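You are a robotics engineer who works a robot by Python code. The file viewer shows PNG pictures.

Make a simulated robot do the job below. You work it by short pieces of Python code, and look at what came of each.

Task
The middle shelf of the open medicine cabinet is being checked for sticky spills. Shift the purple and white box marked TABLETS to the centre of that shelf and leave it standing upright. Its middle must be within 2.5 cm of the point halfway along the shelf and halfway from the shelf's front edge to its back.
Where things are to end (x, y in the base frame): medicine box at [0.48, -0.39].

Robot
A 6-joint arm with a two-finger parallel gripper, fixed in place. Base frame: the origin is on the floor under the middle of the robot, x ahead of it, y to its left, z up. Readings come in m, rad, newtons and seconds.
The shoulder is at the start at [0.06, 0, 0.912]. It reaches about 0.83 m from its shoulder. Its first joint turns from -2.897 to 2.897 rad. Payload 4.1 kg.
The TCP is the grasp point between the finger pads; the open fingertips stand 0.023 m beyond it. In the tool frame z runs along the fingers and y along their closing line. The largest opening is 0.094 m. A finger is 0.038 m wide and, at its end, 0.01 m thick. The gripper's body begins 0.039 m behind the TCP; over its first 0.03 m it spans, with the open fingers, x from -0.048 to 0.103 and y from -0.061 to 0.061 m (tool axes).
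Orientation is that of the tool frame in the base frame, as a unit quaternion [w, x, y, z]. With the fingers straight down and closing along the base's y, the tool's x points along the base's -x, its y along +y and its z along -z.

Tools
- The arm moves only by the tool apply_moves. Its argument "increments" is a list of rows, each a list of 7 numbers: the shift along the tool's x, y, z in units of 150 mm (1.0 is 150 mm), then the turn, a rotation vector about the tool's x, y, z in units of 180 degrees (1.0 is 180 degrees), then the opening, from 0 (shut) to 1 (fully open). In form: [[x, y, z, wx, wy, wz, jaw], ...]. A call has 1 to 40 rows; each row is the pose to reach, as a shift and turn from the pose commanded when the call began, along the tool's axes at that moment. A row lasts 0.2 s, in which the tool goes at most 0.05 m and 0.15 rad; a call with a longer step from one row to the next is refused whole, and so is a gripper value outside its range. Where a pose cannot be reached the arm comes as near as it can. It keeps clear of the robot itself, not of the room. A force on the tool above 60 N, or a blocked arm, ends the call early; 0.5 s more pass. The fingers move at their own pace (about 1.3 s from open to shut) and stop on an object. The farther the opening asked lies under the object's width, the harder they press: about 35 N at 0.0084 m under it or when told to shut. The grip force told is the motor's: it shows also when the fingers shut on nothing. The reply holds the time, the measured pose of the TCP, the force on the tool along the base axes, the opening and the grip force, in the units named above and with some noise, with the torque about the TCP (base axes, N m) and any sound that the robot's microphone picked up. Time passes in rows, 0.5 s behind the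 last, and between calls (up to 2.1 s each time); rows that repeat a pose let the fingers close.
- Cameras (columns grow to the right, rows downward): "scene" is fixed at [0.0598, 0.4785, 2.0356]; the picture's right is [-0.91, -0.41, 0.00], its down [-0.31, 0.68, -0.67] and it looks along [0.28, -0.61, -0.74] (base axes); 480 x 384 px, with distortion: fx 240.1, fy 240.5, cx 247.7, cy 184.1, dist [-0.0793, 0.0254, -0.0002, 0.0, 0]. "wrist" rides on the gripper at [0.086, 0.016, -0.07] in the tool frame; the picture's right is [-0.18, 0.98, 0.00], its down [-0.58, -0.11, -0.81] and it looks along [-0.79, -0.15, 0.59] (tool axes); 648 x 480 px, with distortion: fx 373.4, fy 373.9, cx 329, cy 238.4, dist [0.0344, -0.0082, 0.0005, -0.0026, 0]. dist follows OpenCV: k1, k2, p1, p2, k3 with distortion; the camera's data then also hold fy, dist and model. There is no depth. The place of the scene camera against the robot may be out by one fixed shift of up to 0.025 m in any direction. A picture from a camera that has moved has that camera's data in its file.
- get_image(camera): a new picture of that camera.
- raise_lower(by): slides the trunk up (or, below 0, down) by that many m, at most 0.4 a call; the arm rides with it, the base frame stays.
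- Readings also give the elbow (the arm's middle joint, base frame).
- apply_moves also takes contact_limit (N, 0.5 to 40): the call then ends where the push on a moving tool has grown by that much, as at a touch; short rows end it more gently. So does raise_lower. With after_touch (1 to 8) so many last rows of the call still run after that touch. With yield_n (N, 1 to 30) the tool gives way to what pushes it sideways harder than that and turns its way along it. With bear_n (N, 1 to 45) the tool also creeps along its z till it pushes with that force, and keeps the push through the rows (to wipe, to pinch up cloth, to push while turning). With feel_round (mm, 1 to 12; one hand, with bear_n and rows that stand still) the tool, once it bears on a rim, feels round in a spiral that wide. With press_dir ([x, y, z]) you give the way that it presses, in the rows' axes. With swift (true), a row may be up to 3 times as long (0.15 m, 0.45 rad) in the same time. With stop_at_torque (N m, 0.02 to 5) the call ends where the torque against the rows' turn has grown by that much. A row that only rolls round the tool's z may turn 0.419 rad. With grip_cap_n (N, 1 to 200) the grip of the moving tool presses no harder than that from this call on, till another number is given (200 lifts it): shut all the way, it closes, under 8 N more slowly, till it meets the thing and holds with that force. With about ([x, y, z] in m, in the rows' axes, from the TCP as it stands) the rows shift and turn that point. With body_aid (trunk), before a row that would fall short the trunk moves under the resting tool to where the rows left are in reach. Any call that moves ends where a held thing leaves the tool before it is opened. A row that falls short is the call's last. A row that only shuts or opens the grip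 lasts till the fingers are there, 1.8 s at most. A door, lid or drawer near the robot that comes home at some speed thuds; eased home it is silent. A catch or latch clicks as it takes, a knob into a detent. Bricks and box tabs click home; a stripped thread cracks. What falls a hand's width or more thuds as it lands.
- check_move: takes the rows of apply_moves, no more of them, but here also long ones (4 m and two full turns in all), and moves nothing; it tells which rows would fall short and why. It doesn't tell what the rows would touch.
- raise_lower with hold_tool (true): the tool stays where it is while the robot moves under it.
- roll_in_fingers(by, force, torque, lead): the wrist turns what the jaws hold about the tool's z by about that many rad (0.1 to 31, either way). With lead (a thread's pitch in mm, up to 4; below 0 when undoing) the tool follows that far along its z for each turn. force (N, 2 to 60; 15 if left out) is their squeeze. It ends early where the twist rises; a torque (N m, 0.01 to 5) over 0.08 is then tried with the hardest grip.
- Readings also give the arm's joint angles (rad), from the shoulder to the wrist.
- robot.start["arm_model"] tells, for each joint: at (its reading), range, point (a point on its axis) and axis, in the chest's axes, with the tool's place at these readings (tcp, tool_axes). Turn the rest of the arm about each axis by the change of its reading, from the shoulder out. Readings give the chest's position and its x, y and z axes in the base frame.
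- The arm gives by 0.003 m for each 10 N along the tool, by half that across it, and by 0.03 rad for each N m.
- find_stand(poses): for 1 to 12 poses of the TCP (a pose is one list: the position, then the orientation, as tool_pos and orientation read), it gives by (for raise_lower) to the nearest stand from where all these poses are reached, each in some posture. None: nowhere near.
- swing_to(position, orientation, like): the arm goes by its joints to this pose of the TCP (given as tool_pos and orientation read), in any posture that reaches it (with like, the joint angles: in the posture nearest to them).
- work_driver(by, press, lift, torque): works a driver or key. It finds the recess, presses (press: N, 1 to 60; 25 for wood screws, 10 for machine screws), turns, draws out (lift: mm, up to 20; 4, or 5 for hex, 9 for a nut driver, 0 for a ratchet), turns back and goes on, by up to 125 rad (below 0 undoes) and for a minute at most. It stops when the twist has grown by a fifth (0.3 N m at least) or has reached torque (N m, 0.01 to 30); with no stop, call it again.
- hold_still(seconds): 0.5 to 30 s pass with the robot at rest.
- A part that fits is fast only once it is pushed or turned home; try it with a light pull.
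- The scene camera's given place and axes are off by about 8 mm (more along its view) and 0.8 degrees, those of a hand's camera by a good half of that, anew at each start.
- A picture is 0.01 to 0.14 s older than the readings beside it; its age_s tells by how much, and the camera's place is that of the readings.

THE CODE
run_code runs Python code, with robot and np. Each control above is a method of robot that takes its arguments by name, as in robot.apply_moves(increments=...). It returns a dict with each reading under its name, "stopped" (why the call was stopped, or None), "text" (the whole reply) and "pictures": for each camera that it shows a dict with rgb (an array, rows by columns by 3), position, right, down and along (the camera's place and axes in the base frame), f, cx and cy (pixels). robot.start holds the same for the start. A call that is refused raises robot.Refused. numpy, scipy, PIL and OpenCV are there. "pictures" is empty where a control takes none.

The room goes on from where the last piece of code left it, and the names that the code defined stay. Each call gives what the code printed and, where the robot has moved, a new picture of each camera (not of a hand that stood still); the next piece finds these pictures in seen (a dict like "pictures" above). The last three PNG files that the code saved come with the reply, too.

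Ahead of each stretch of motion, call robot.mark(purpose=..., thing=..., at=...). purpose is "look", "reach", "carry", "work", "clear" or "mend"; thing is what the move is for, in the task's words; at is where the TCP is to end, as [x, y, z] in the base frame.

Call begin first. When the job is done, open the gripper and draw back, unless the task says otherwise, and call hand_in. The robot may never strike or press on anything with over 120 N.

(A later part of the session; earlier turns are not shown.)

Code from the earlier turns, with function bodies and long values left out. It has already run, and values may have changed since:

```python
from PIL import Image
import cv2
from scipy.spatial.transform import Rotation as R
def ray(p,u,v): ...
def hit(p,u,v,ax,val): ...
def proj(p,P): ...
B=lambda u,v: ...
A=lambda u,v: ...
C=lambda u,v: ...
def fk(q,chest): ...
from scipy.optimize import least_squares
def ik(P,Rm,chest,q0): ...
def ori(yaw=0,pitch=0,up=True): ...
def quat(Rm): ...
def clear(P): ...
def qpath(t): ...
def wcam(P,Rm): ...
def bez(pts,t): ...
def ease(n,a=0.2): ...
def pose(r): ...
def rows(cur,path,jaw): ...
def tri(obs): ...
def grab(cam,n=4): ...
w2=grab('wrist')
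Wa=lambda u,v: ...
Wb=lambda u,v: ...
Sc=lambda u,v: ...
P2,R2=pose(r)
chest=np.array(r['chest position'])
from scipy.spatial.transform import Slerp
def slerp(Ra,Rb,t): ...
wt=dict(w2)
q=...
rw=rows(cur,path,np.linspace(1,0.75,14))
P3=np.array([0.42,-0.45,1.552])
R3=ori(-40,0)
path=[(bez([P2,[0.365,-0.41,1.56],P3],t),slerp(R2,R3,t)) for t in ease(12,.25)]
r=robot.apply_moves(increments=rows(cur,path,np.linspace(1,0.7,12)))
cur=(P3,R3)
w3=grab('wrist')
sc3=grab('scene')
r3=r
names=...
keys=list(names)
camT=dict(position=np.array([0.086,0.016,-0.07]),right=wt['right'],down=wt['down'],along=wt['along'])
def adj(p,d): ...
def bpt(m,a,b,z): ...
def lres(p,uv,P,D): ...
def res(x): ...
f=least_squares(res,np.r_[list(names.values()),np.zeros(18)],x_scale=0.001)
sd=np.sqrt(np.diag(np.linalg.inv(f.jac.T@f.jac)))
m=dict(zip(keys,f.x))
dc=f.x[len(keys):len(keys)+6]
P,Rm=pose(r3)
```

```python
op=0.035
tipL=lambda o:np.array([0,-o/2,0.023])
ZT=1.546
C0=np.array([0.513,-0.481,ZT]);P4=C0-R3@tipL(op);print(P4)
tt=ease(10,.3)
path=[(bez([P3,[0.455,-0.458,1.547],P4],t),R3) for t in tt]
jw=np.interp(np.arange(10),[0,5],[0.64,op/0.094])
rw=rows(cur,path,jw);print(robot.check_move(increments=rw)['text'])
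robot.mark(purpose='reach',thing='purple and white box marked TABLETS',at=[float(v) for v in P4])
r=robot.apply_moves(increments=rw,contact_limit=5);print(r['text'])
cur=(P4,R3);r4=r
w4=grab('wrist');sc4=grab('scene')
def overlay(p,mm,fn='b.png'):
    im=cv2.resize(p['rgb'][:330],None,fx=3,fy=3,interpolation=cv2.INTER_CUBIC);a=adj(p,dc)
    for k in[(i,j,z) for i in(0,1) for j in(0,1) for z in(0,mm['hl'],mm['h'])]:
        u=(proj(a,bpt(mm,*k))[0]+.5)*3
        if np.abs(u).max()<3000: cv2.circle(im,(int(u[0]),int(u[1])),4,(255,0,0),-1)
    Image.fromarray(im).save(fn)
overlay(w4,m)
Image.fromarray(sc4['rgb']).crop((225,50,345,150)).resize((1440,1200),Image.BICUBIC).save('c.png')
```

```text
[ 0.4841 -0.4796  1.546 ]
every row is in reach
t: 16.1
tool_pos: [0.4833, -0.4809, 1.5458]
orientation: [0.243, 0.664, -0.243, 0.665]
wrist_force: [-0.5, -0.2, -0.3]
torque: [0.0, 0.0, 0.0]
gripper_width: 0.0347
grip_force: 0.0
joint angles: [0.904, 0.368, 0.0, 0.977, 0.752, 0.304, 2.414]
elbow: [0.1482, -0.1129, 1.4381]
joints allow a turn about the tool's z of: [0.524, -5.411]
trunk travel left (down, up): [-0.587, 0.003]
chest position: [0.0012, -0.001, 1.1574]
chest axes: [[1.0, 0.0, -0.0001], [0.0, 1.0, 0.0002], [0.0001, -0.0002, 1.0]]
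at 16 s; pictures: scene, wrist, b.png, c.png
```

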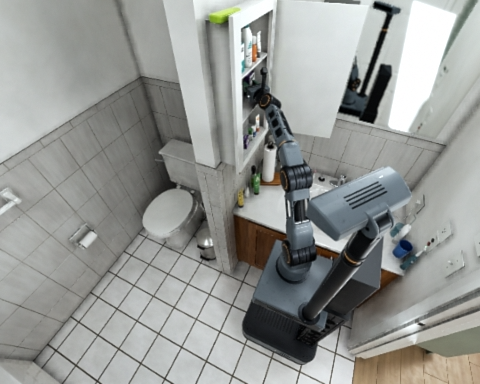

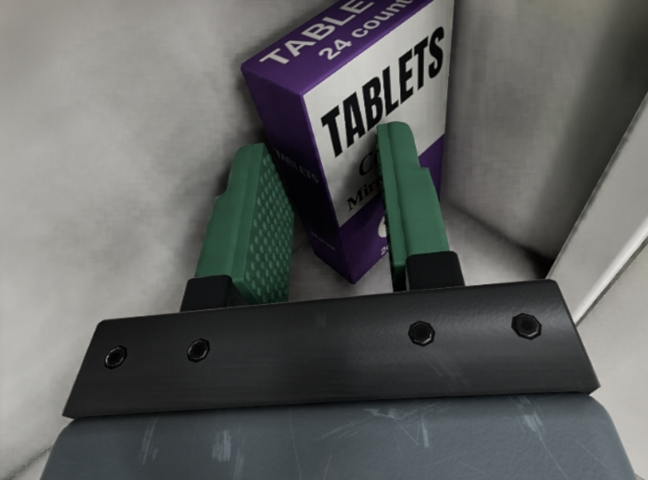

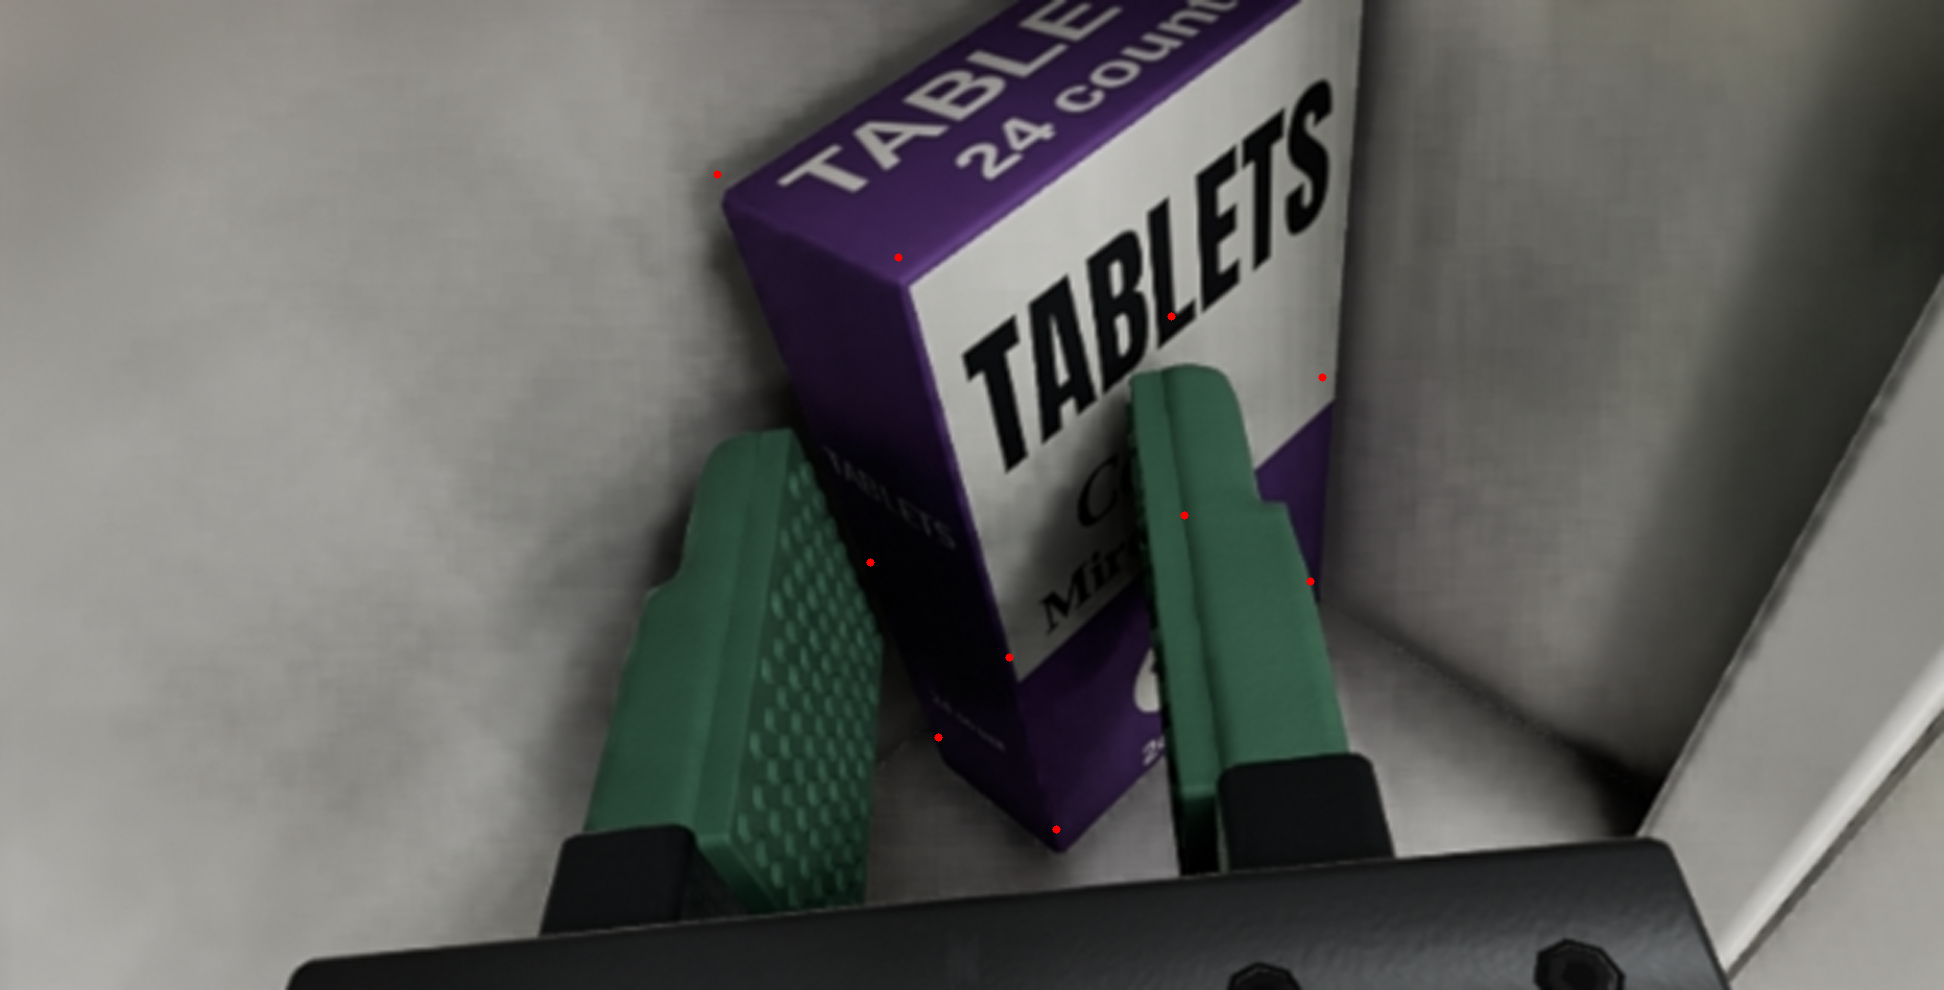

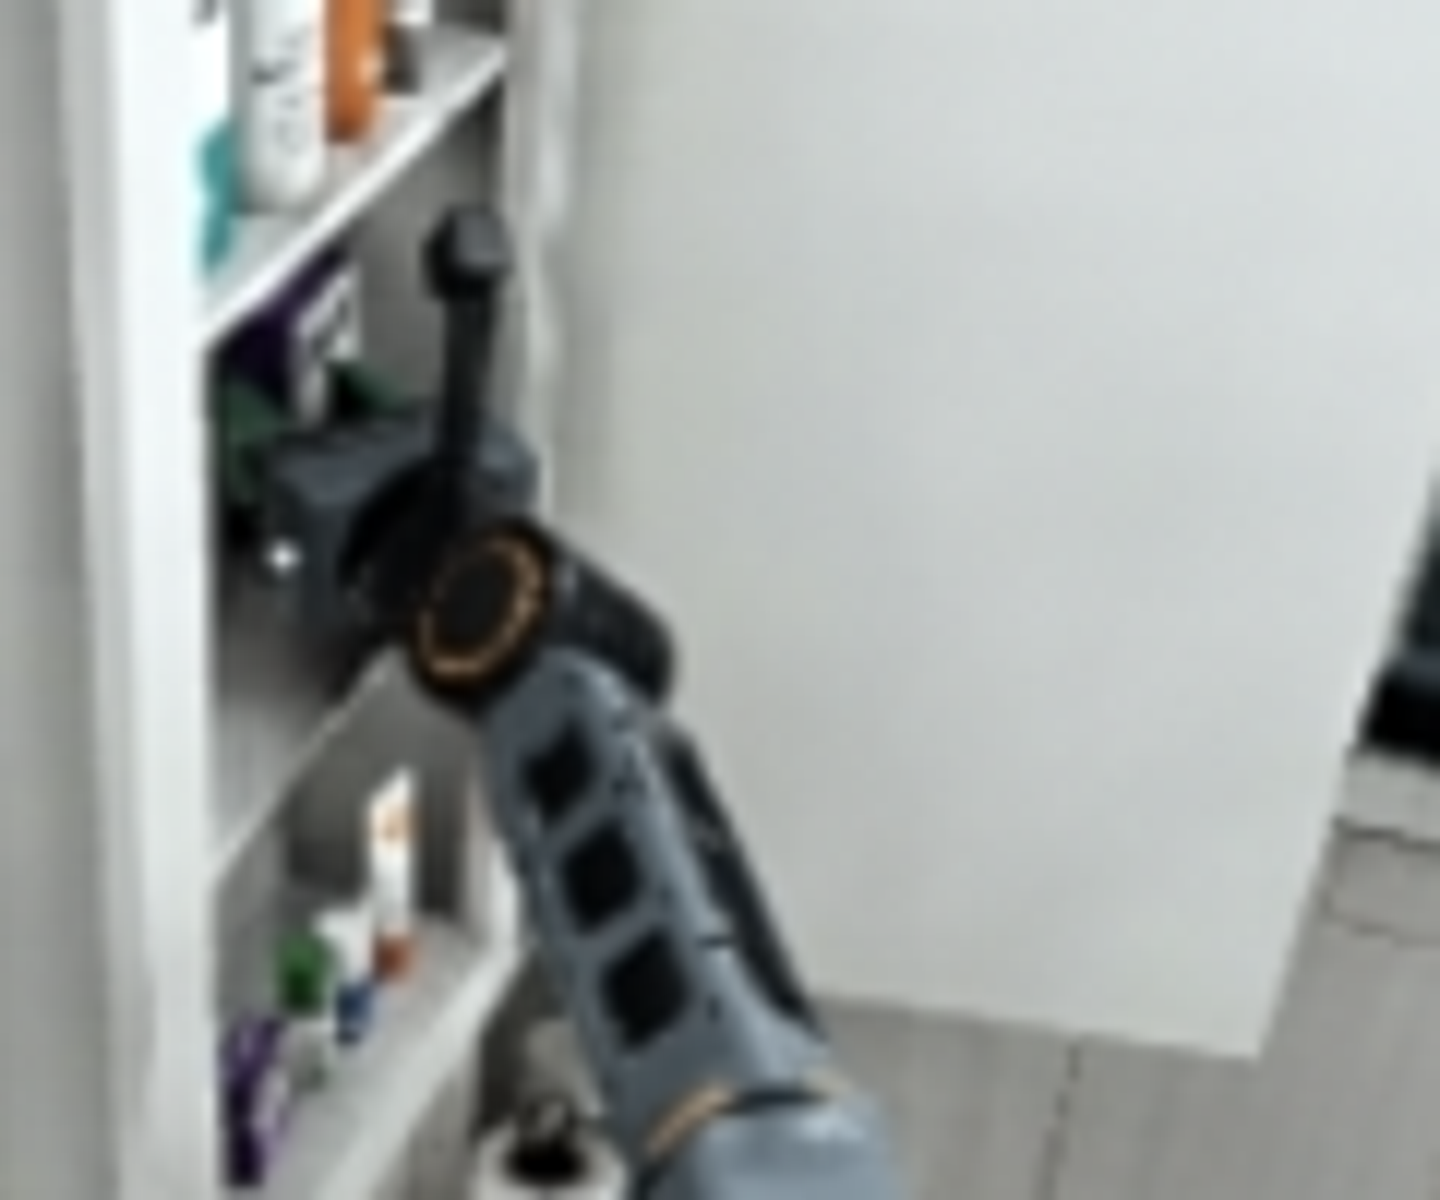

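```python
def res2(x):
    o=list(res(x[:-6])); mm=dict(zip(keys,x)); d=x[len(keys):len(keys)+6]; d4=x[-6:]
    c=adj(w4,d+d4)
    for uv,k in [((1060,853),(0,0,0)),((942,762),(0,1,0)),((906,286),(0,0,mm['h'])),((720,198),(0,1,mm['h'])),((1015,683),(0,0,mm['hl'])),((1335,399),(1,0,mm['hl']))]:
        o+=list((proj(c,bpt(mm,*k))[0]-Wb(*uv))/0.8)
    o+=[lres(c,Wb(*uv),[mm['xi'],mm['yfr'],0],[0,0,1])/1.5 for uv in[(1940,280),(1640,832)]]
    o+=[lres(c,Wb(*uv),[0,mm['yr'],mm['Z']],[1,0,0])/1.5 for uv in[(1400,640),(1550,735)]]
    o+=list(d4[:3]/0.0008)+list(d4[3:]/0.003)
    return np.array(o)
f2=least_squares(res2,np.r_[f.x,np.zeros(6)],x_scale=0.001)
sd=np.sqrt(np.diag(np.linalg.inv(f2.jac.T@f2.jac)))
m=dict(zip(keys,f2.x));dc=f2.x[len(keys):len(keys)+6]
print({k:(round(float(v),4),round(float(e),4)) for k,v,e in zip(keys,f2.x,sd)})
print(f2.x[len(keys):],2*f2.cost,len(f2.fun))
print([bpt(m,*k,0) for k in[(0,0),(0,1),(1,0),(1,1)]])
P,Rm=pose(r4);print('tipL',P+Rm@tipL(op),'tipR',P+Rm@tipL(-op))
```

```text
{'bx': (0.4952, 0.0017), 'by': (-0.4901, 0.001), 'Z': (1.4839, 0.0018), 'th': (0.0636, 0.0049), 'w': (0.0642, 0.0006), 'd': (0.0279, 0.0004), 'h': (0.0986, 0.0008), 'hl': (0.0431, 0.0005), 'xf': (0.4381, 0.0015), 'xb': (0.53, 0.002), 'yr': (-0.5555, 0.0015), 'yfr': (-0.5434, 0.0012), 'xo': (0.4238, 0.0014), 'yl': (-0.2386, 0.0022), 'yfl': (-0.2512, 0.0015), 'xi': (0.4376, 0.0014), 'fx': (0.0175, 0.0003), 'fz': (0.023, 0.0009), 'fy': (-0.0003, 0.0005), 'fx0': (-0.0001, 0.0005)}
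[-0.0006 -0.0008 -0.0037  0.0027  0.0019  0.0049  0.0001  0.0005  0.0007
 -0.0031  0.001   0.0014 -0.0001  0.0004 -0.001   0.0005 -0.0002 -0.0015
  0.     -0.0007  0.0002  0.0025  0.0001 -0.0012] 34.501028182977265 114
[array([ 0.4952, -0.4901,  1.4839]), array([ 0.523 , -0.4884,  1.4839]), array([ 0.4993, -0.5542,  1.4839]), array([ 0.5271, -0.5524,  1.4839])]
tipL [ 0.5122 -0.4824  1.5458] tipR [ 0.4896 -0.5091  1.5458]
at 16 s; pictures: none, as the robot has not moved
```

```python
ds=[0.002,0.004,0.0055,0.007,0.008,0.009,0.010,0.011,0.012]
path=[(P4+np.array([-min(d,0.004)*0.35,-d,0]),R3) for d in ds]
robot.mark(purpose='reach',thing='purple and white box marked TABLETS',at=[0.482,-0.49,ZT])
r=robot.apply_moves(increments=rows(cur,path,op/0.094),contact_limit=2.5);print(r['text'])
r5=r;P,Rm=pose(r);print('tipL',P+Rm@tipL(op))
w5=grab('wrist',2);overlay(w5,m)
```

```text
t: 17.8
tool_pos: [0.4829, -0.4862, 1.5477]
orientation: [0.242, 0.664, -0.242, 0.664]
wrist_force: [-1.3, 1.3, -0.7]
torque: [-0.03, 0.01, 0.01]
gripper_width: 0.0348
grip_force: 0.1
joint angles: [0.915, 0.389, 0.0, 0.944, 0.752, 0.319, 2.416]
elbow: [0.1511, -0.1193, 1.4309]
joints allow a turn about the tool's z of: [0.524, -5.411]
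trunk travel left (down, up): [-0.587, 0.003]
chest position: [0.0011, -0.0007, 1.1574]
chest axes: [[1.0, 0.0, 0.0], [0.0, 1.0, -0.0001], [0.0, 0.0001, 1.0]]
stopped in row 6: the force on the tool changed by as much as was asked; the commanded pose now lies on the row's line, as far along as the tool got
tipL [ 0.5118 -0.4876  1.5477]
at 18 s; pictures: scene, wrist, b.png
```

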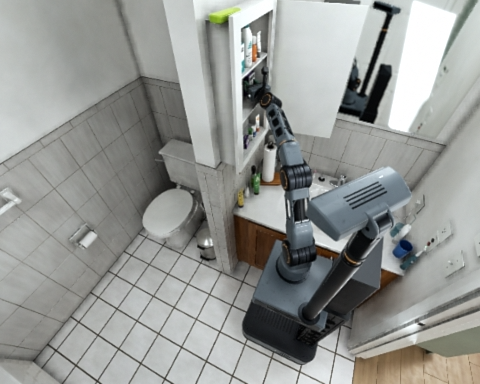

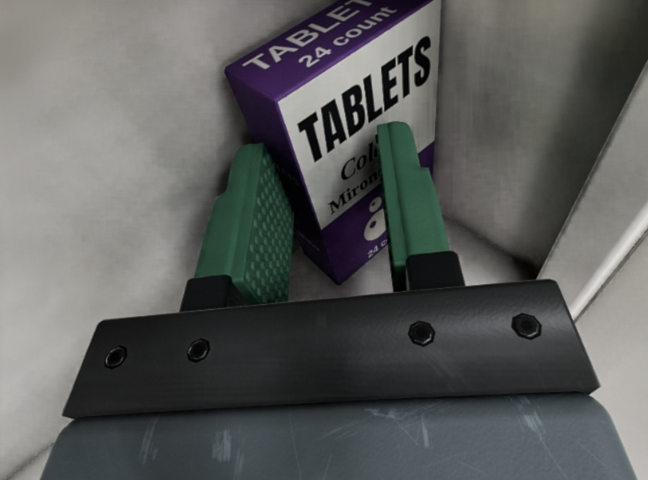

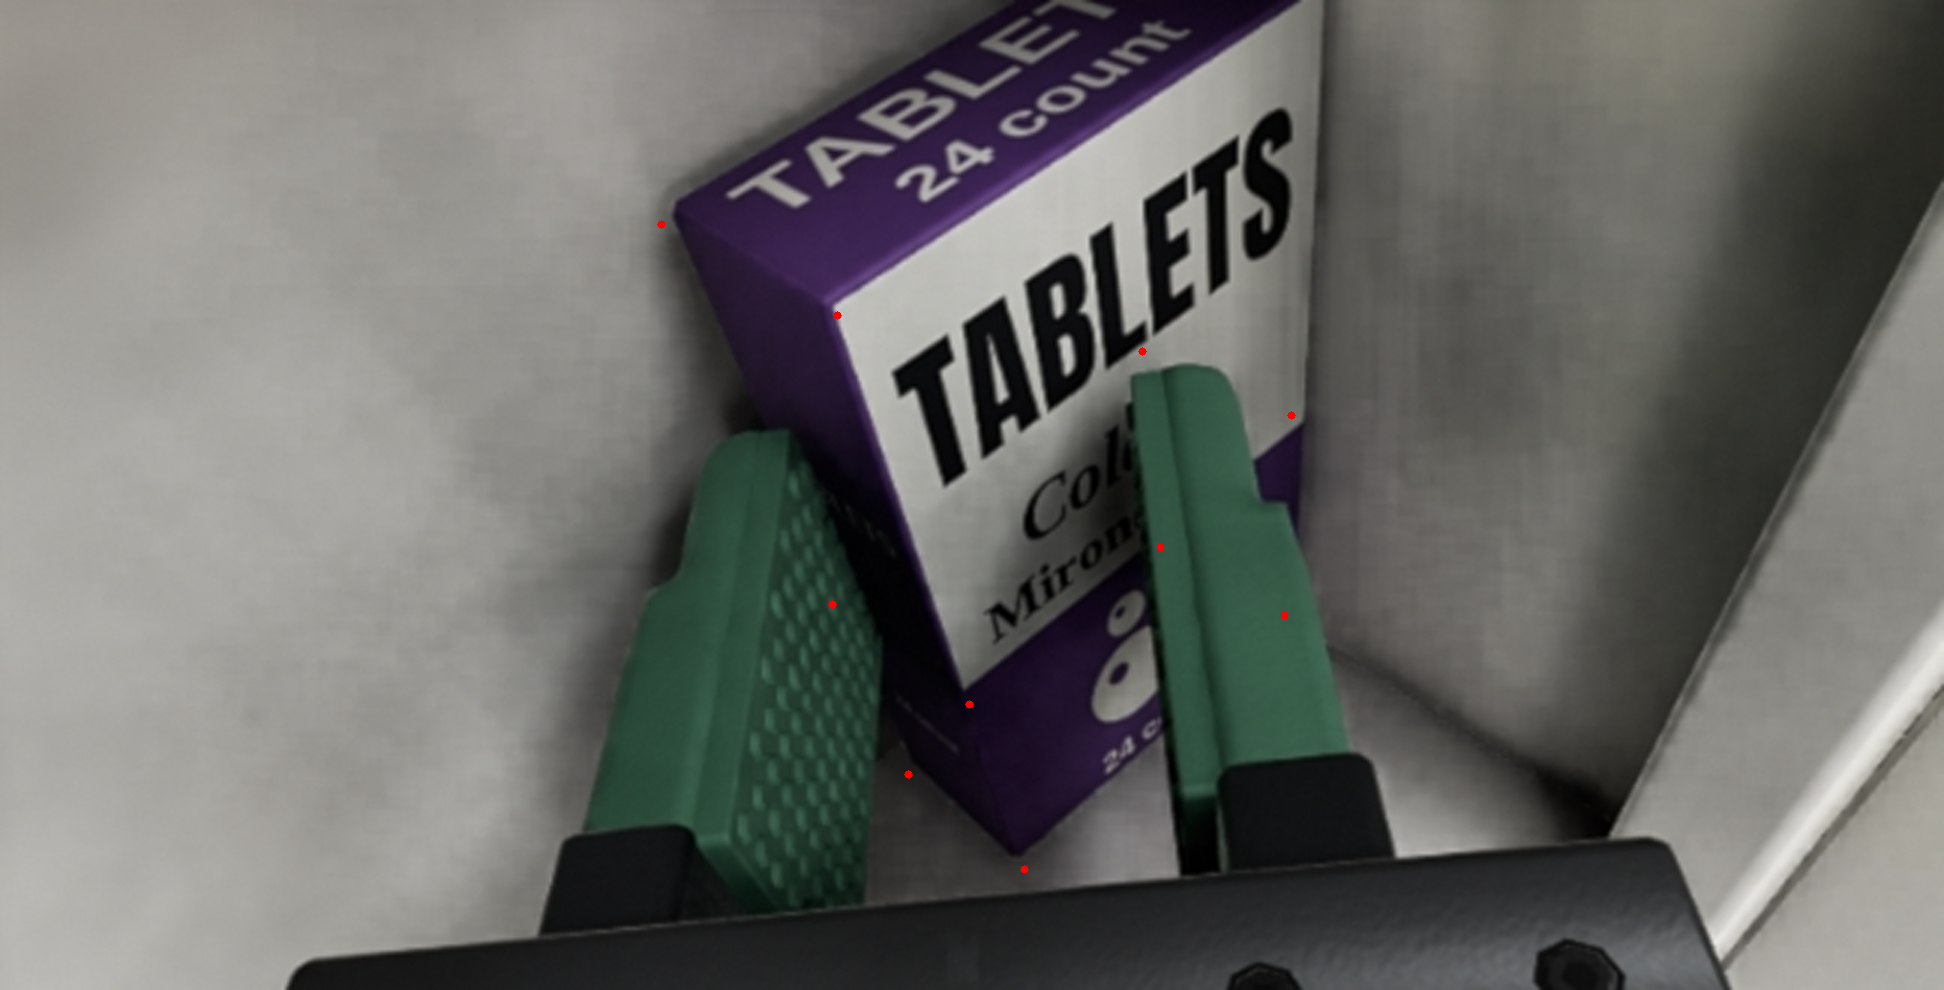

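```python
rv=np.array([0.014,0.0655,0])
Rz=lambda a:R.from_euler('z',a,degrees=True).as_matrix()
P5=pose(r5)[0]
path=[(P5+Rz(22*t)@rv-rv,R3) for t in ease(16,.25)]
pd=R3.T@np.array([0.1,-0.995,0])
robot.mark(purpose='work',thing='purple and white box marked TABLETS',at=[float(v) for v in path[-1][0]])
r=robot.apply_moves(increments=rows((P5,R3),path,op/0.094),bear_n=4,press_dir=[float(v) for v in pd]);print(r['text'])
r6=r;P,Rm=pose(r);print('tipL',P+Rm@tipL(op),path[-1][0])
w6=grab('wrist',2);overlay(w6,m)
```

```text
t: 21.2
tool_pos: [0.4577, -0.4886, 1.547]
orientation: [0.241, 0.665, -0.241, 0.665]
wrist_force: [-0.4, 5.3, 0.2]
torque: [0.03, -0.01, 0.15]
gripper_width: 0.0355
grip_force: 1.4
joint angles: [0.963, 0.333, 0.0, 1.025, 0.92, 0.34, 2.251]
elbow: [0.1373, -0.1122, 1.4388]
joints allow a turn about the tool's z of: [0.698, -5.236]
trunk travel left (down, up): [-0.587, 0.003]
chest position: [0.0008, 0.0007, 1.1558]
chest axes: [[1.0, 0.0, 0.0001], [0.0, 1.0, -0.0008], [-0.0001, 0.0008, 1.0]]
tipL [ 0.4866 -0.4899  1.547 ] [ 0.4573 -0.4857  1.5477]
at 21 s; pictures: scene, wrist, b.png
```

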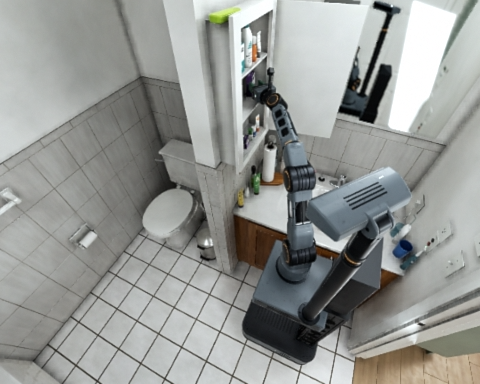

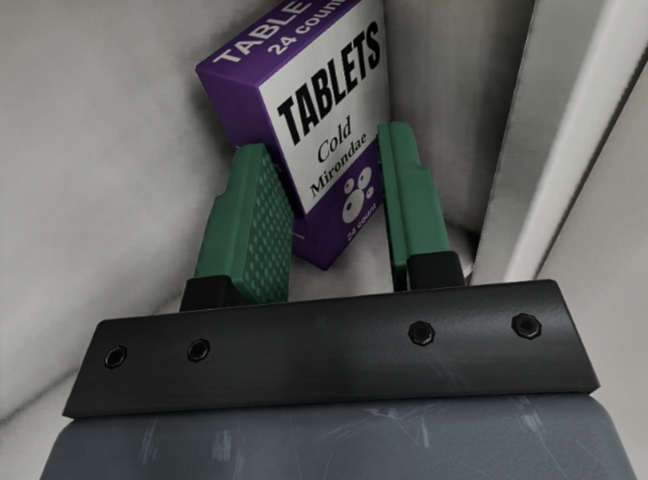

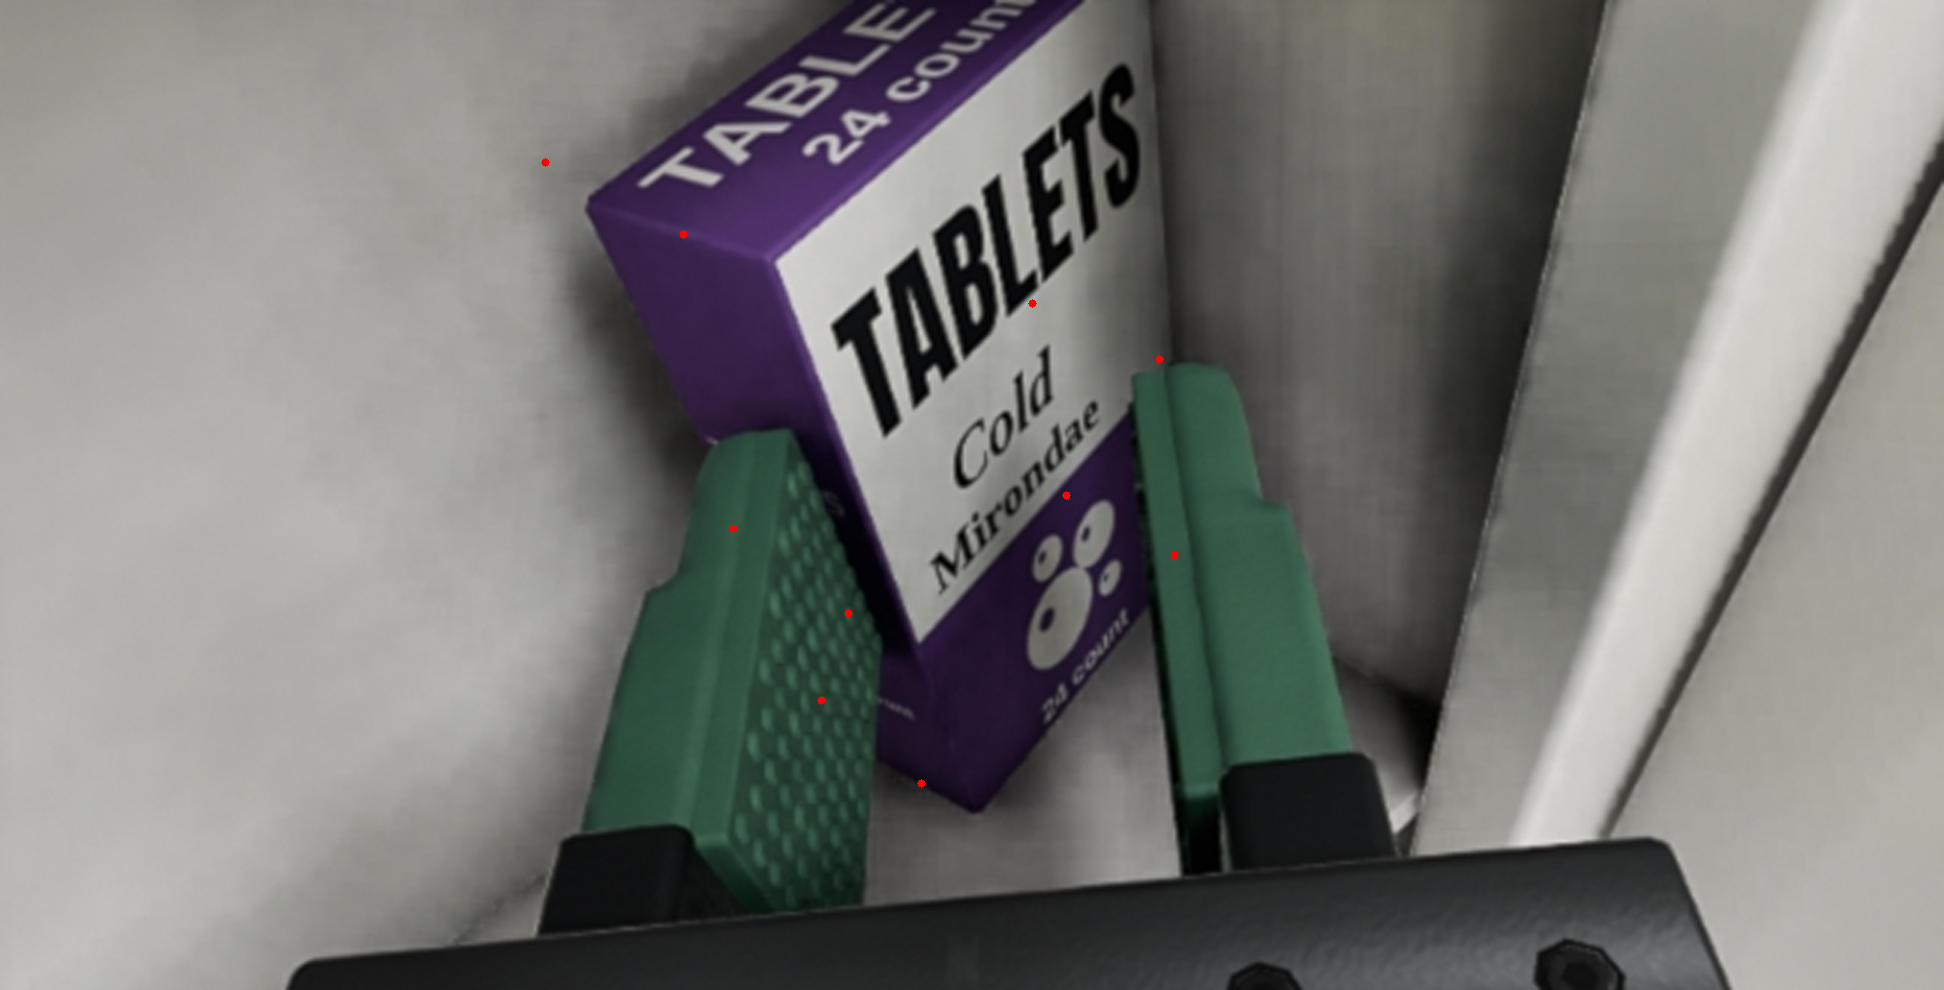

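```python
def fitbox(p,obs,m0,lines=()):
    a=adj(p,dc)
    def fr(x):
        mm={**m0,'bx':x[0],'by':x[1],'th':x[2],'Z':x[3]};o=[(x[3]-m['Z'])/0.001]
        for uv,k in obs: o+=list(proj(a,bpt(mm,*k))[0]-Wb(*uv))
        for uv,k1,k2 in lines: o.append(lres(a,Wb(*uv),bpt(mm,*k1),bpt(mm,*k2)-bpt(mm,*k1)))
        return o
    g=least_squares(fr,[m0['bx'],m0['by'],m0['th'],m0['Z']],x_scale=0.001)
    mm={**m0,'bx':g.x[0],'by':g.x[1],'th':g.x[2],'Z':g.x[3]}
    print('th',np.degrees(mm['th']),'res',g.fun.round(1));print([bpt(mm,*k,0) for k in[(0,0),(0,1),(1,0),(1,1)]],'centre',bpt(mm,.5,.5,0))
    return mm
def inbox(mm,P):
    u=np.array([np.sin(mm['th']),-np.cos(mm['th']),0]);n=np.array([np.cos(mm['th']),np.sin(mm['th']),0]);d=P-bpt(mm,0,0,0);return np.array([d@u,d@n,d[2]])
H,HL=m['h'],m['hl']
m5=fitbox(w5,[((1018,857),(0,0,0)),((830,305),(0,0,H)),((673,208),(0,1,H)),((963,690),(0,0,HL)),((1303,422),(1,0,HL))],m,[((1303,0),(0,0,H),(1,0,H))])
P,Rm=pose(r5);print(inbox(m5,P+Rm@tipL(op)),inbox(m5,P+Rm@tipL(-op)))
m6=fitbox(w6,[((977,813),(0,0,0)),((773,260),(0,0,H)),((585,202),(0,1,H)),((918,645),(0,0,HL))],m,[((1088,0),(0,0,H),(1,0,H)),((838,0),(0,1,H),(1,1,H)),((1128,418),(0,0,HL),(1,0,HL))])
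P,Rm=pose(r6);print(inbox(m6,P+Rm@tipL(op)),inbox(m6,P+Rm@tipL(-op)))
```

```text
th -0.2721672217704015 res [-0.7  0.  -0.1 -0.1  0.3  0.2  0.2 -0.5  0.4  0.6 -0.7  0.4]
[array([ 0.498 , -0.4911,  1.4832]), array([ 0.5259, -0.4912,  1.4832]), array([ 0.4977, -0.5553,  1.4832]), array([ 0.5256, -0.5554,  1.4832])] centre [ 0.5118 -0.5232  1.4832]
[-0.0035  0.0138  0.0645] [ 0.0234 -0.0086  0.0645]
th 12.442324971057255 res [ 0.4  0.8  0.7 -0.2 -0.5 -0.3 -0.6 -0.4  0.2  0.7 -3.   1. ]
[array([ 0.4828, -0.4929,  1.4843]), array([ 0.51  , -0.4869,  1.4843]), array([ 0.4966, -0.5556,  1.4843]), array([ 0.5239, -0.5495,  1.4843])] centre [ 0.5033 -0.5212  1.4843]
[-0.0021  0.0043  0.0627] [ 0.0193 -0.0234  0.0627]
at 21 s; pictures: none, as the robot has not moved
```

```python
rv=np.array([-0.0086,0.064,0])
P6=pose(r6)[0]
path=[(P6+Rz(27*t)@rv*(1-0.015*t)-rv,R3) for t in ease(20,.25)]
pd=R3.T@np.array([0.4,-0.917,0])
robot.mark(purpose='work',thing='purple and white box marked TABLETS',at=[float(v) for v in path[-1][0]])
r=robot.apply_moves(increments=rows((P6,R3),path,op/0.094),bear_n=5,press_dir=[float(v) for v in pd]);print(r['text'])
r7=r;P,Rm=pose(r);print('tipL',P+Rm@tipL(op),path[-1][0])
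w7=grab('wrist',3);overlay(w7,m6)
```

```text
t: 25.4
tool_pos: [0.4341, -0.5042, 1.5465]
orientation: [0.24, 0.664, -0.241, 0.666]
wrist_force: [1.4, 4.5, -1.0]
torque: [-0.02, -0.03, 0.05]
gripper_width: 0.034
grip_force: 0.1
joint angles: [1.026, 0.337, 0.0, 1.019, 1.018, 0.393, 2.161]
elbow: [0.1322, -0.1186, 1.4402]
joints allow a turn about the tool's z of: [0.873, -5.061]
trunk travel left (down, up): [-0.587, 0.003]
chest position: [0.0012, 0.0007, 1.1558]
chest axes: [[1.0, 0.0008, -0.0003], [-0.0008, 1.0, -0.0008], [0.0003, 0.0008, 1.0]]
tipL [ 0.463  -0.5055  1.5466] [ 0.4301 -0.5003  1.547 ]
at 25 s; pictures: scene, wrist, b.png
```

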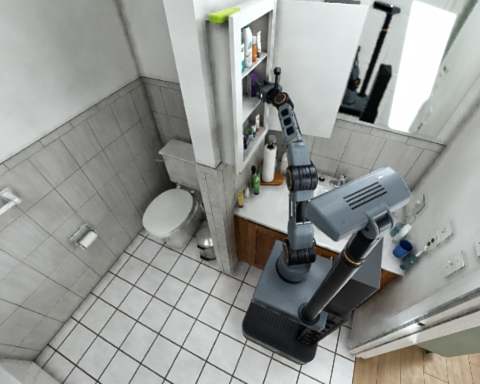

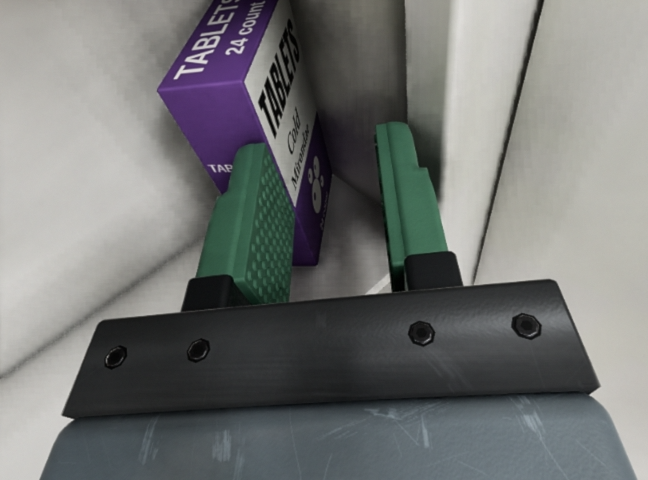

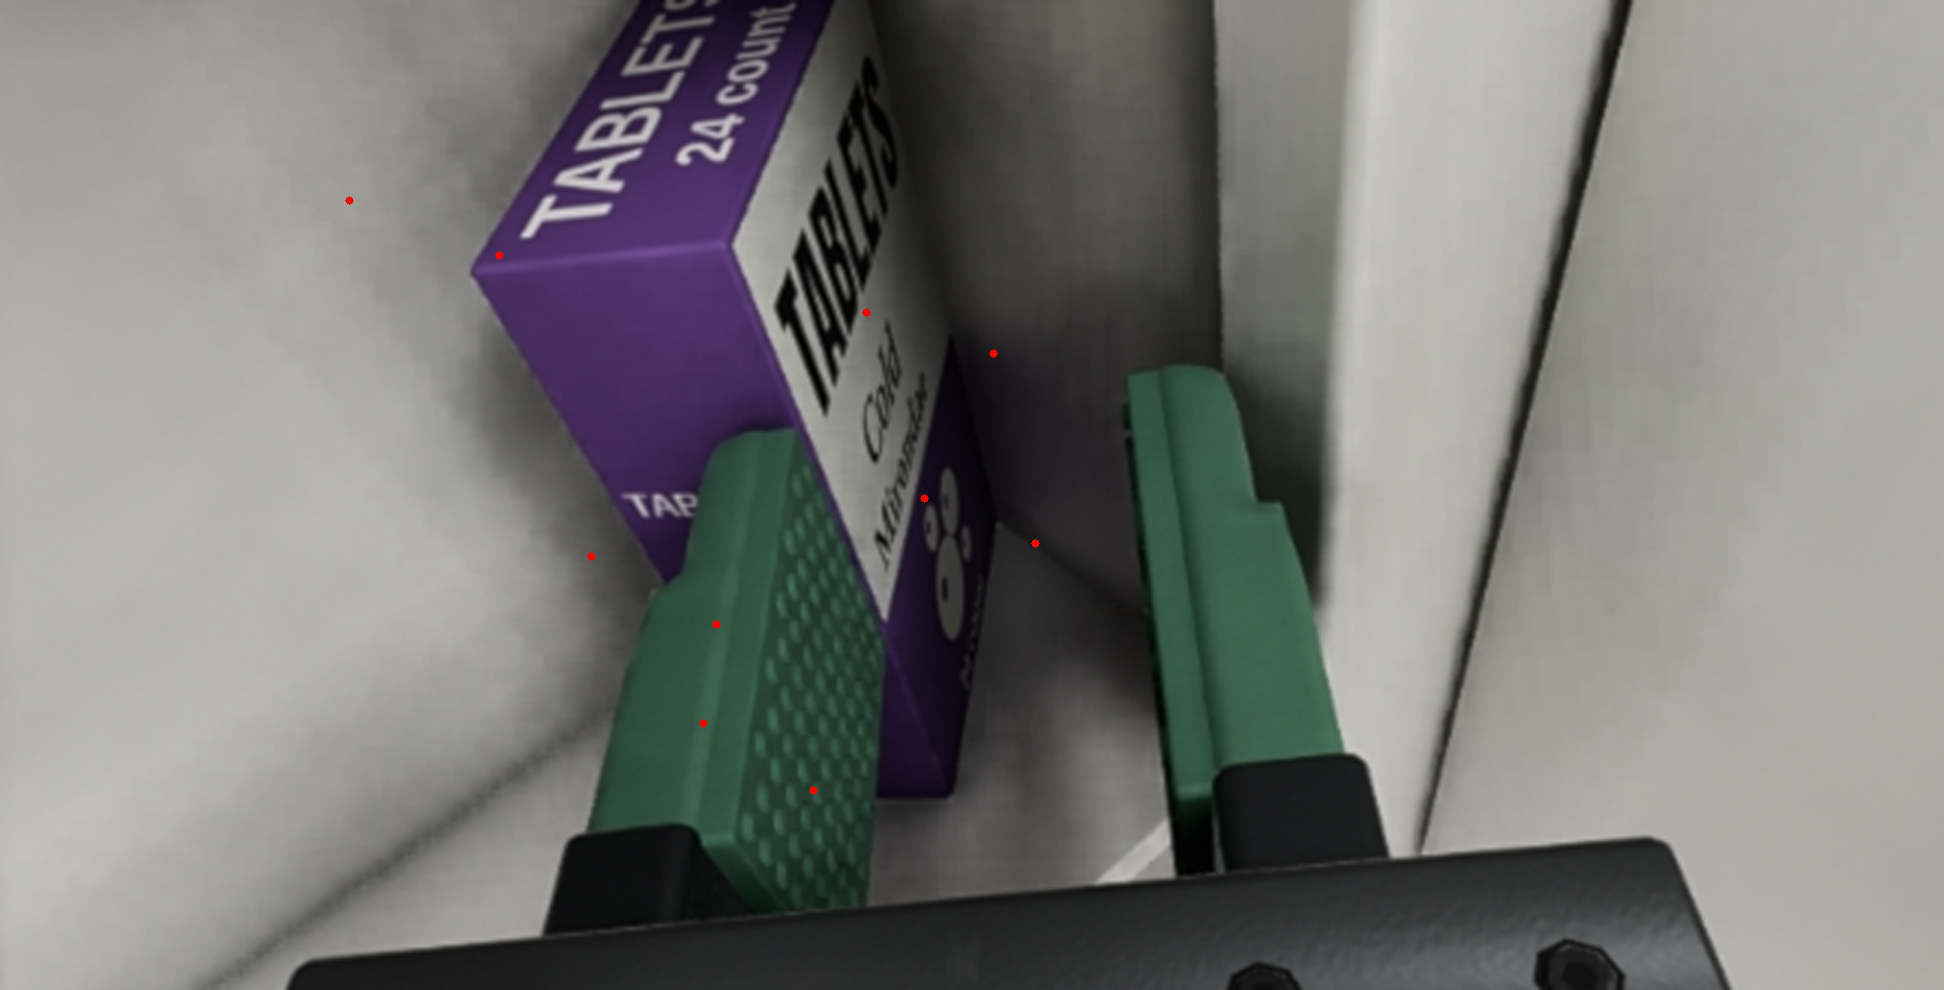

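```python
m7=fitbox(w7,[((953,797),(0,0,0)),((729,243),(0,0,H)),((470,271),(0,1,H)),((884,623),(0,0,HL)),((951,335),(1,0,HL)),((997,518),(1,0,0))],{**m6,'th':0.7,'bx':0.46},[((835,0),(0,0,H),(1,0,H)),((638,0),(0,1,H),(1,1,H))])
P,Rm=pose(r7);print(inbox(m7,P+Rm@tipL(.034)),inbox(m7,P+Rm@tipL(-.034)),P+Rm@tipL(-.054))
for yaw in(-42,-44,-46):
    Rg=ori(yaw,0);Pg=bpt(m7,0.008/m['w'],.5,0);Pg[2]=1.544
    print(yaw,Pg,ik(Pg,Rg,chest,r7['joint angles']))
    for o in(0.046,):
        print(' L',Pg+Rg@tipL(o+.02),'R',Pg+Rg@tipL(-o-.02),inbox(m7,Pg+Rg@tipL(o)),inbox(m7,Pg+Rg@tipL(-o)))
```

```text
th 42.89410165689428 res [-0.7 -0.3 -0.4  0.5  0.3 -0.5 -0.1  0.1  1.1 -0.2 -1.7 -0.   0.   0.3
 -0.6]
[array([ 0.465 , -0.509 ,  1.4832]), array([ 0.4854, -0.49  ,  1.4832]), array([ 0.5087, -0.556 ,  1.4832]), array([ 0.5291, -0.537 ,  1.4832])] centre [ 0.497  -0.523   1.4832]
[-0.0039  0.0004  0.0634] [ 0.0005 -0.0333  0.0633] [ 0.4345 -0.5397  1.5465]
-42 [ 0.4806 -0.5053  1.544 ] (array([0.9296, 0.4351, 0.    , 0.8848, 0.6761, 0.3176, 2.4903]), np.float64(2.2311139621827831e-13))
 L [ 0.5198 -0.4962  1.544 ] R [ 0.4756 -0.5452  1.544 ] [0.0289 0.0389 0.0608] [ 0.033  -0.0069  0.0608]
-44 [ 0.4806 -0.5053  1.544 ] (array([0.917 , 0.4299, 0.    , 0.8925, 0.5486, 0.2889, 2.6116]), np.float64(1.3659393296588092e-11))
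 L [ 0.5201 -0.4976  1.544 ] R [ 0.4742 -0.545   1.544 ] [0.0297 0.0382 0.0608] [ 0.0322 -0.0078  0.0608]
-46 [ 0.4806 -0.5053  1.544 ] (array([0.9042, 0.4262, 0.    , 0.8981, 0.3953, 0.2661, 2.7588]), np.float64(4.979625898443045e-10))
 L [ 0.5203 -0.4989  1.544 ] R [ 0.4729 -0.5448  1.544 ] [0.0306 0.0374 0.0608] [ 0.0314 -0.0086  0.0608]
at 25 s; pictures: none, as the robot has not moved
```

```python
u=np.array([np.sin(m7['th']),-np.cos(m7['th']),0]);n=np.array([np.cos(m7['th']),np.sin(m7['th']),0])
P7=pose(r7)[0]+np.array([-0.0005,-0.002,0])
Rg=ori(-44,0);Pg=bpt(m7,0.007/m['w'],.5,0)-0.0015*n;Pg[2]=1.545
Ppre=Pg-0.041*u
pl=[bez([P7,P7-0.011*u,Ppre-0.012*n-0.003*u,Ppre-0.003*u,Ppre],t) for t in np.linspace(0,1,60)]+[Ppre+(Pg-Ppre)*t for t in np.linspace(0,1,30)[1:]]
pl=np.array(pl);sl=np.r_[0,np.cumsum(np.linalg.norm(np.diff(pl,axis=0),axis=1))]
path=[];jw=[]
for t in ease(18,.2):
    d=t*sl[-1];P=np.array([np.interp(d,sl,pl[:,i]) for i in range(3)]);Rm=slerp(R3,Rg,d/sl[59])
    o=np.interp(d,[0.008,0.016],[op,0.049]); o=op if o<op+0.003 else o
    path.append((P,Rm));jw.append(o/0.094)
    print(P,round(o,3),inbox(m7,P+Rm@tipL(o))[:2],inbox(m7,P+Rm@tipL(-o))[:2],(P+Rm@tipL(-o-.02))[:2])
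rw=rows((P7,R3),path,jw);print(robot.check_move(increments=rw)['text'])
```

```text
[ 0.4331 -0.5056  1.5465] 0.035 [-0.0035 -0.0009] [ 0.0008 -0.0356] [ 0.433  -0.5415]
[ 0.4321 -0.5035  1.5465] 0.035 [-0.0056 -0.0003] [-0.0015 -0.0351] [ 0.4318 -0.5394]
[ 0.4317 -0.4997  1.5463] 0.035 [-0.0085  0.0019] [-0.0046 -0.0329] [ 0.4312 -0.5356]
[ 0.4331 -0.4945  1.546 ] 0.043 [-0.0115  0.0101] [-0.0072 -0.0324] [ 0.4298 -0.5332]
[ 0.4357 -0.4896  1.5457] 0.049 [-0.0134  0.0183] [-0.0089 -0.0305] [ 0.4299 -0.5306]
[ 0.4389 -0.485   1.5455] 0.049 [-0.0144  0.0235] [-0.0103 -0.0253] [ 0.4327 -0.526 ]
[ 0.4425 -0.4808  1.5453] 0.049 [-0.0147  0.0288] [-0.0112 -0.02  ] [ 0.4359 -0.5217]
[ 0.4466 -0.477   1.5451] 0.049 [-0.0144  0.0342] [-0.0114 -0.0147] [ 0.4396 -0.5179]
[ 0.4514 -0.4761  1.545 ] 0.049 [-0.0116  0.0382] [-0.009  -0.0108] [ 0.444  -0.5169]
[ 0.4552 -0.4802  1.545 ] 0.049 [-0.0061  0.0382] [-0.0034 -0.0108] [ 0.4478 -0.521 ]
[ 0.459  -0.4843  1.545 ] 0.049 [-0.0005  0.0382] [ 0.0022 -0.0108] [ 0.4516 -0.5251]
[ 0.4628 -0.4884  1.545 ] 0.049 [0.0051 0.0382] [ 0.0077 -0.0108] [ 0.4554 -0.5292]
[ 0.4666 -0.4924  1.545 ] 0.049 [0.0107 0.0382] [ 0.0133 -0.0108] [ 0.4592 -0.5332]
[ 0.4704 -0.4965  1.545 ] 0.049 [0.0162 0.0382] [ 0.0189 -0.0108] [ 0.463  -0.5373]
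[ 0.4741 -0.5005  1.545 ] 0.049 [0.0217 0.0382] [ 0.0243 -0.0108] [ 0.4667 -0.5413]
[ 0.4767 -0.5033  1.545 ] 0.049 [0.0255 0.0382] [ 0.0282 -0.0108] [ 0.4693 -0.5441]
[ 0.4783 -0.505   1.545 ] 0.049 [0.0279 0.0382] [ 0.0305 -0.0108] [ 0.4709 -0.5458]
[ 0.4788 -0.5056  1.545 ] 0.049 [0.0286 0.0382] [ 0.0313 -0.0108] [ 0.4714 -0.5464]
every row is in reach
at 25 s; pictures: scene, wrist
```

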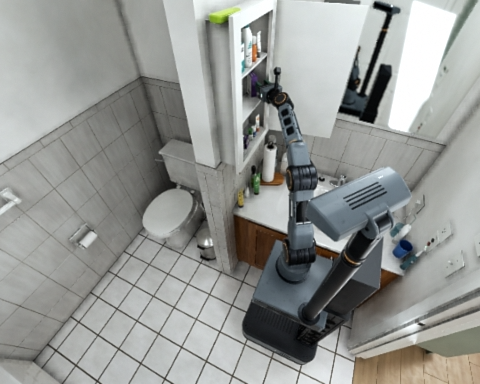

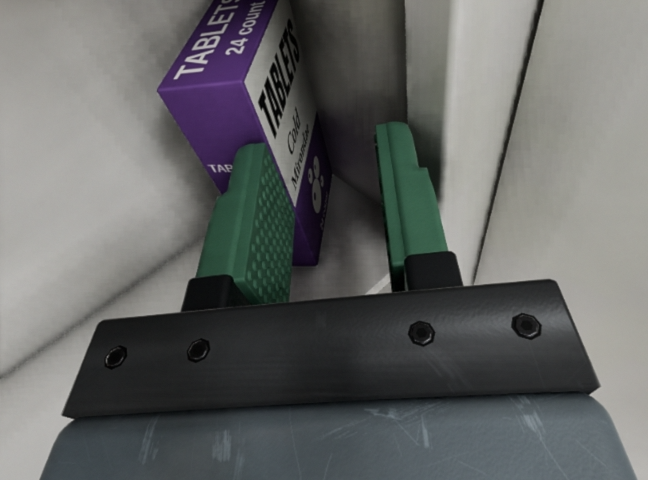

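```python
robot.mark(purpose='reach',thing='purple and white box marked TABLETS',at=[float(v) for v in Pg])
r=robot.apply_moves(increments=rw);print(r['text']);r8=r
w8=grab('wrist',3);overlay(w8,m7)
P,Rm=pose(r8);o=r['gripper_width'];print(inbox(m7,P+Rm@tipL(o)),inbox(m7,P+Rm@tipL(-o)))
```

```text
t: 29.4
tool_pos: [0.4765, -0.5084, 1.5436]
orientation: [0.263, 0.656, -0.263, 0.657]
wrist_force: [-0.1, 0.6, -0.5]
torque: [0.0, 0.02, 0.03]
gripper_width: 0.0489
grip_force: 0.0
joint angles: [0.927, 0.438, 0.0, 0.88, 0.586, 0.298, 2.576]
elbow: [0.1591, -0.1315, 1.424]
joints allow a turn about the tool's z of: [0.349, -5.585]
trunk travel left (down, up): [-0.587, 0.003]
chest position: [0.0009, -0.0004, 1.1574]
chest axes: [[1.0, 0.0, -0.0001], [0.0, 1.0, 0.0002], [0.0001, -0.0002, 1.0]]
[0.0289 0.0346 0.0605] [ 0.0319 -0.0142  0.0604]
at 29 s; pictures: scene, wrist, b.png
```

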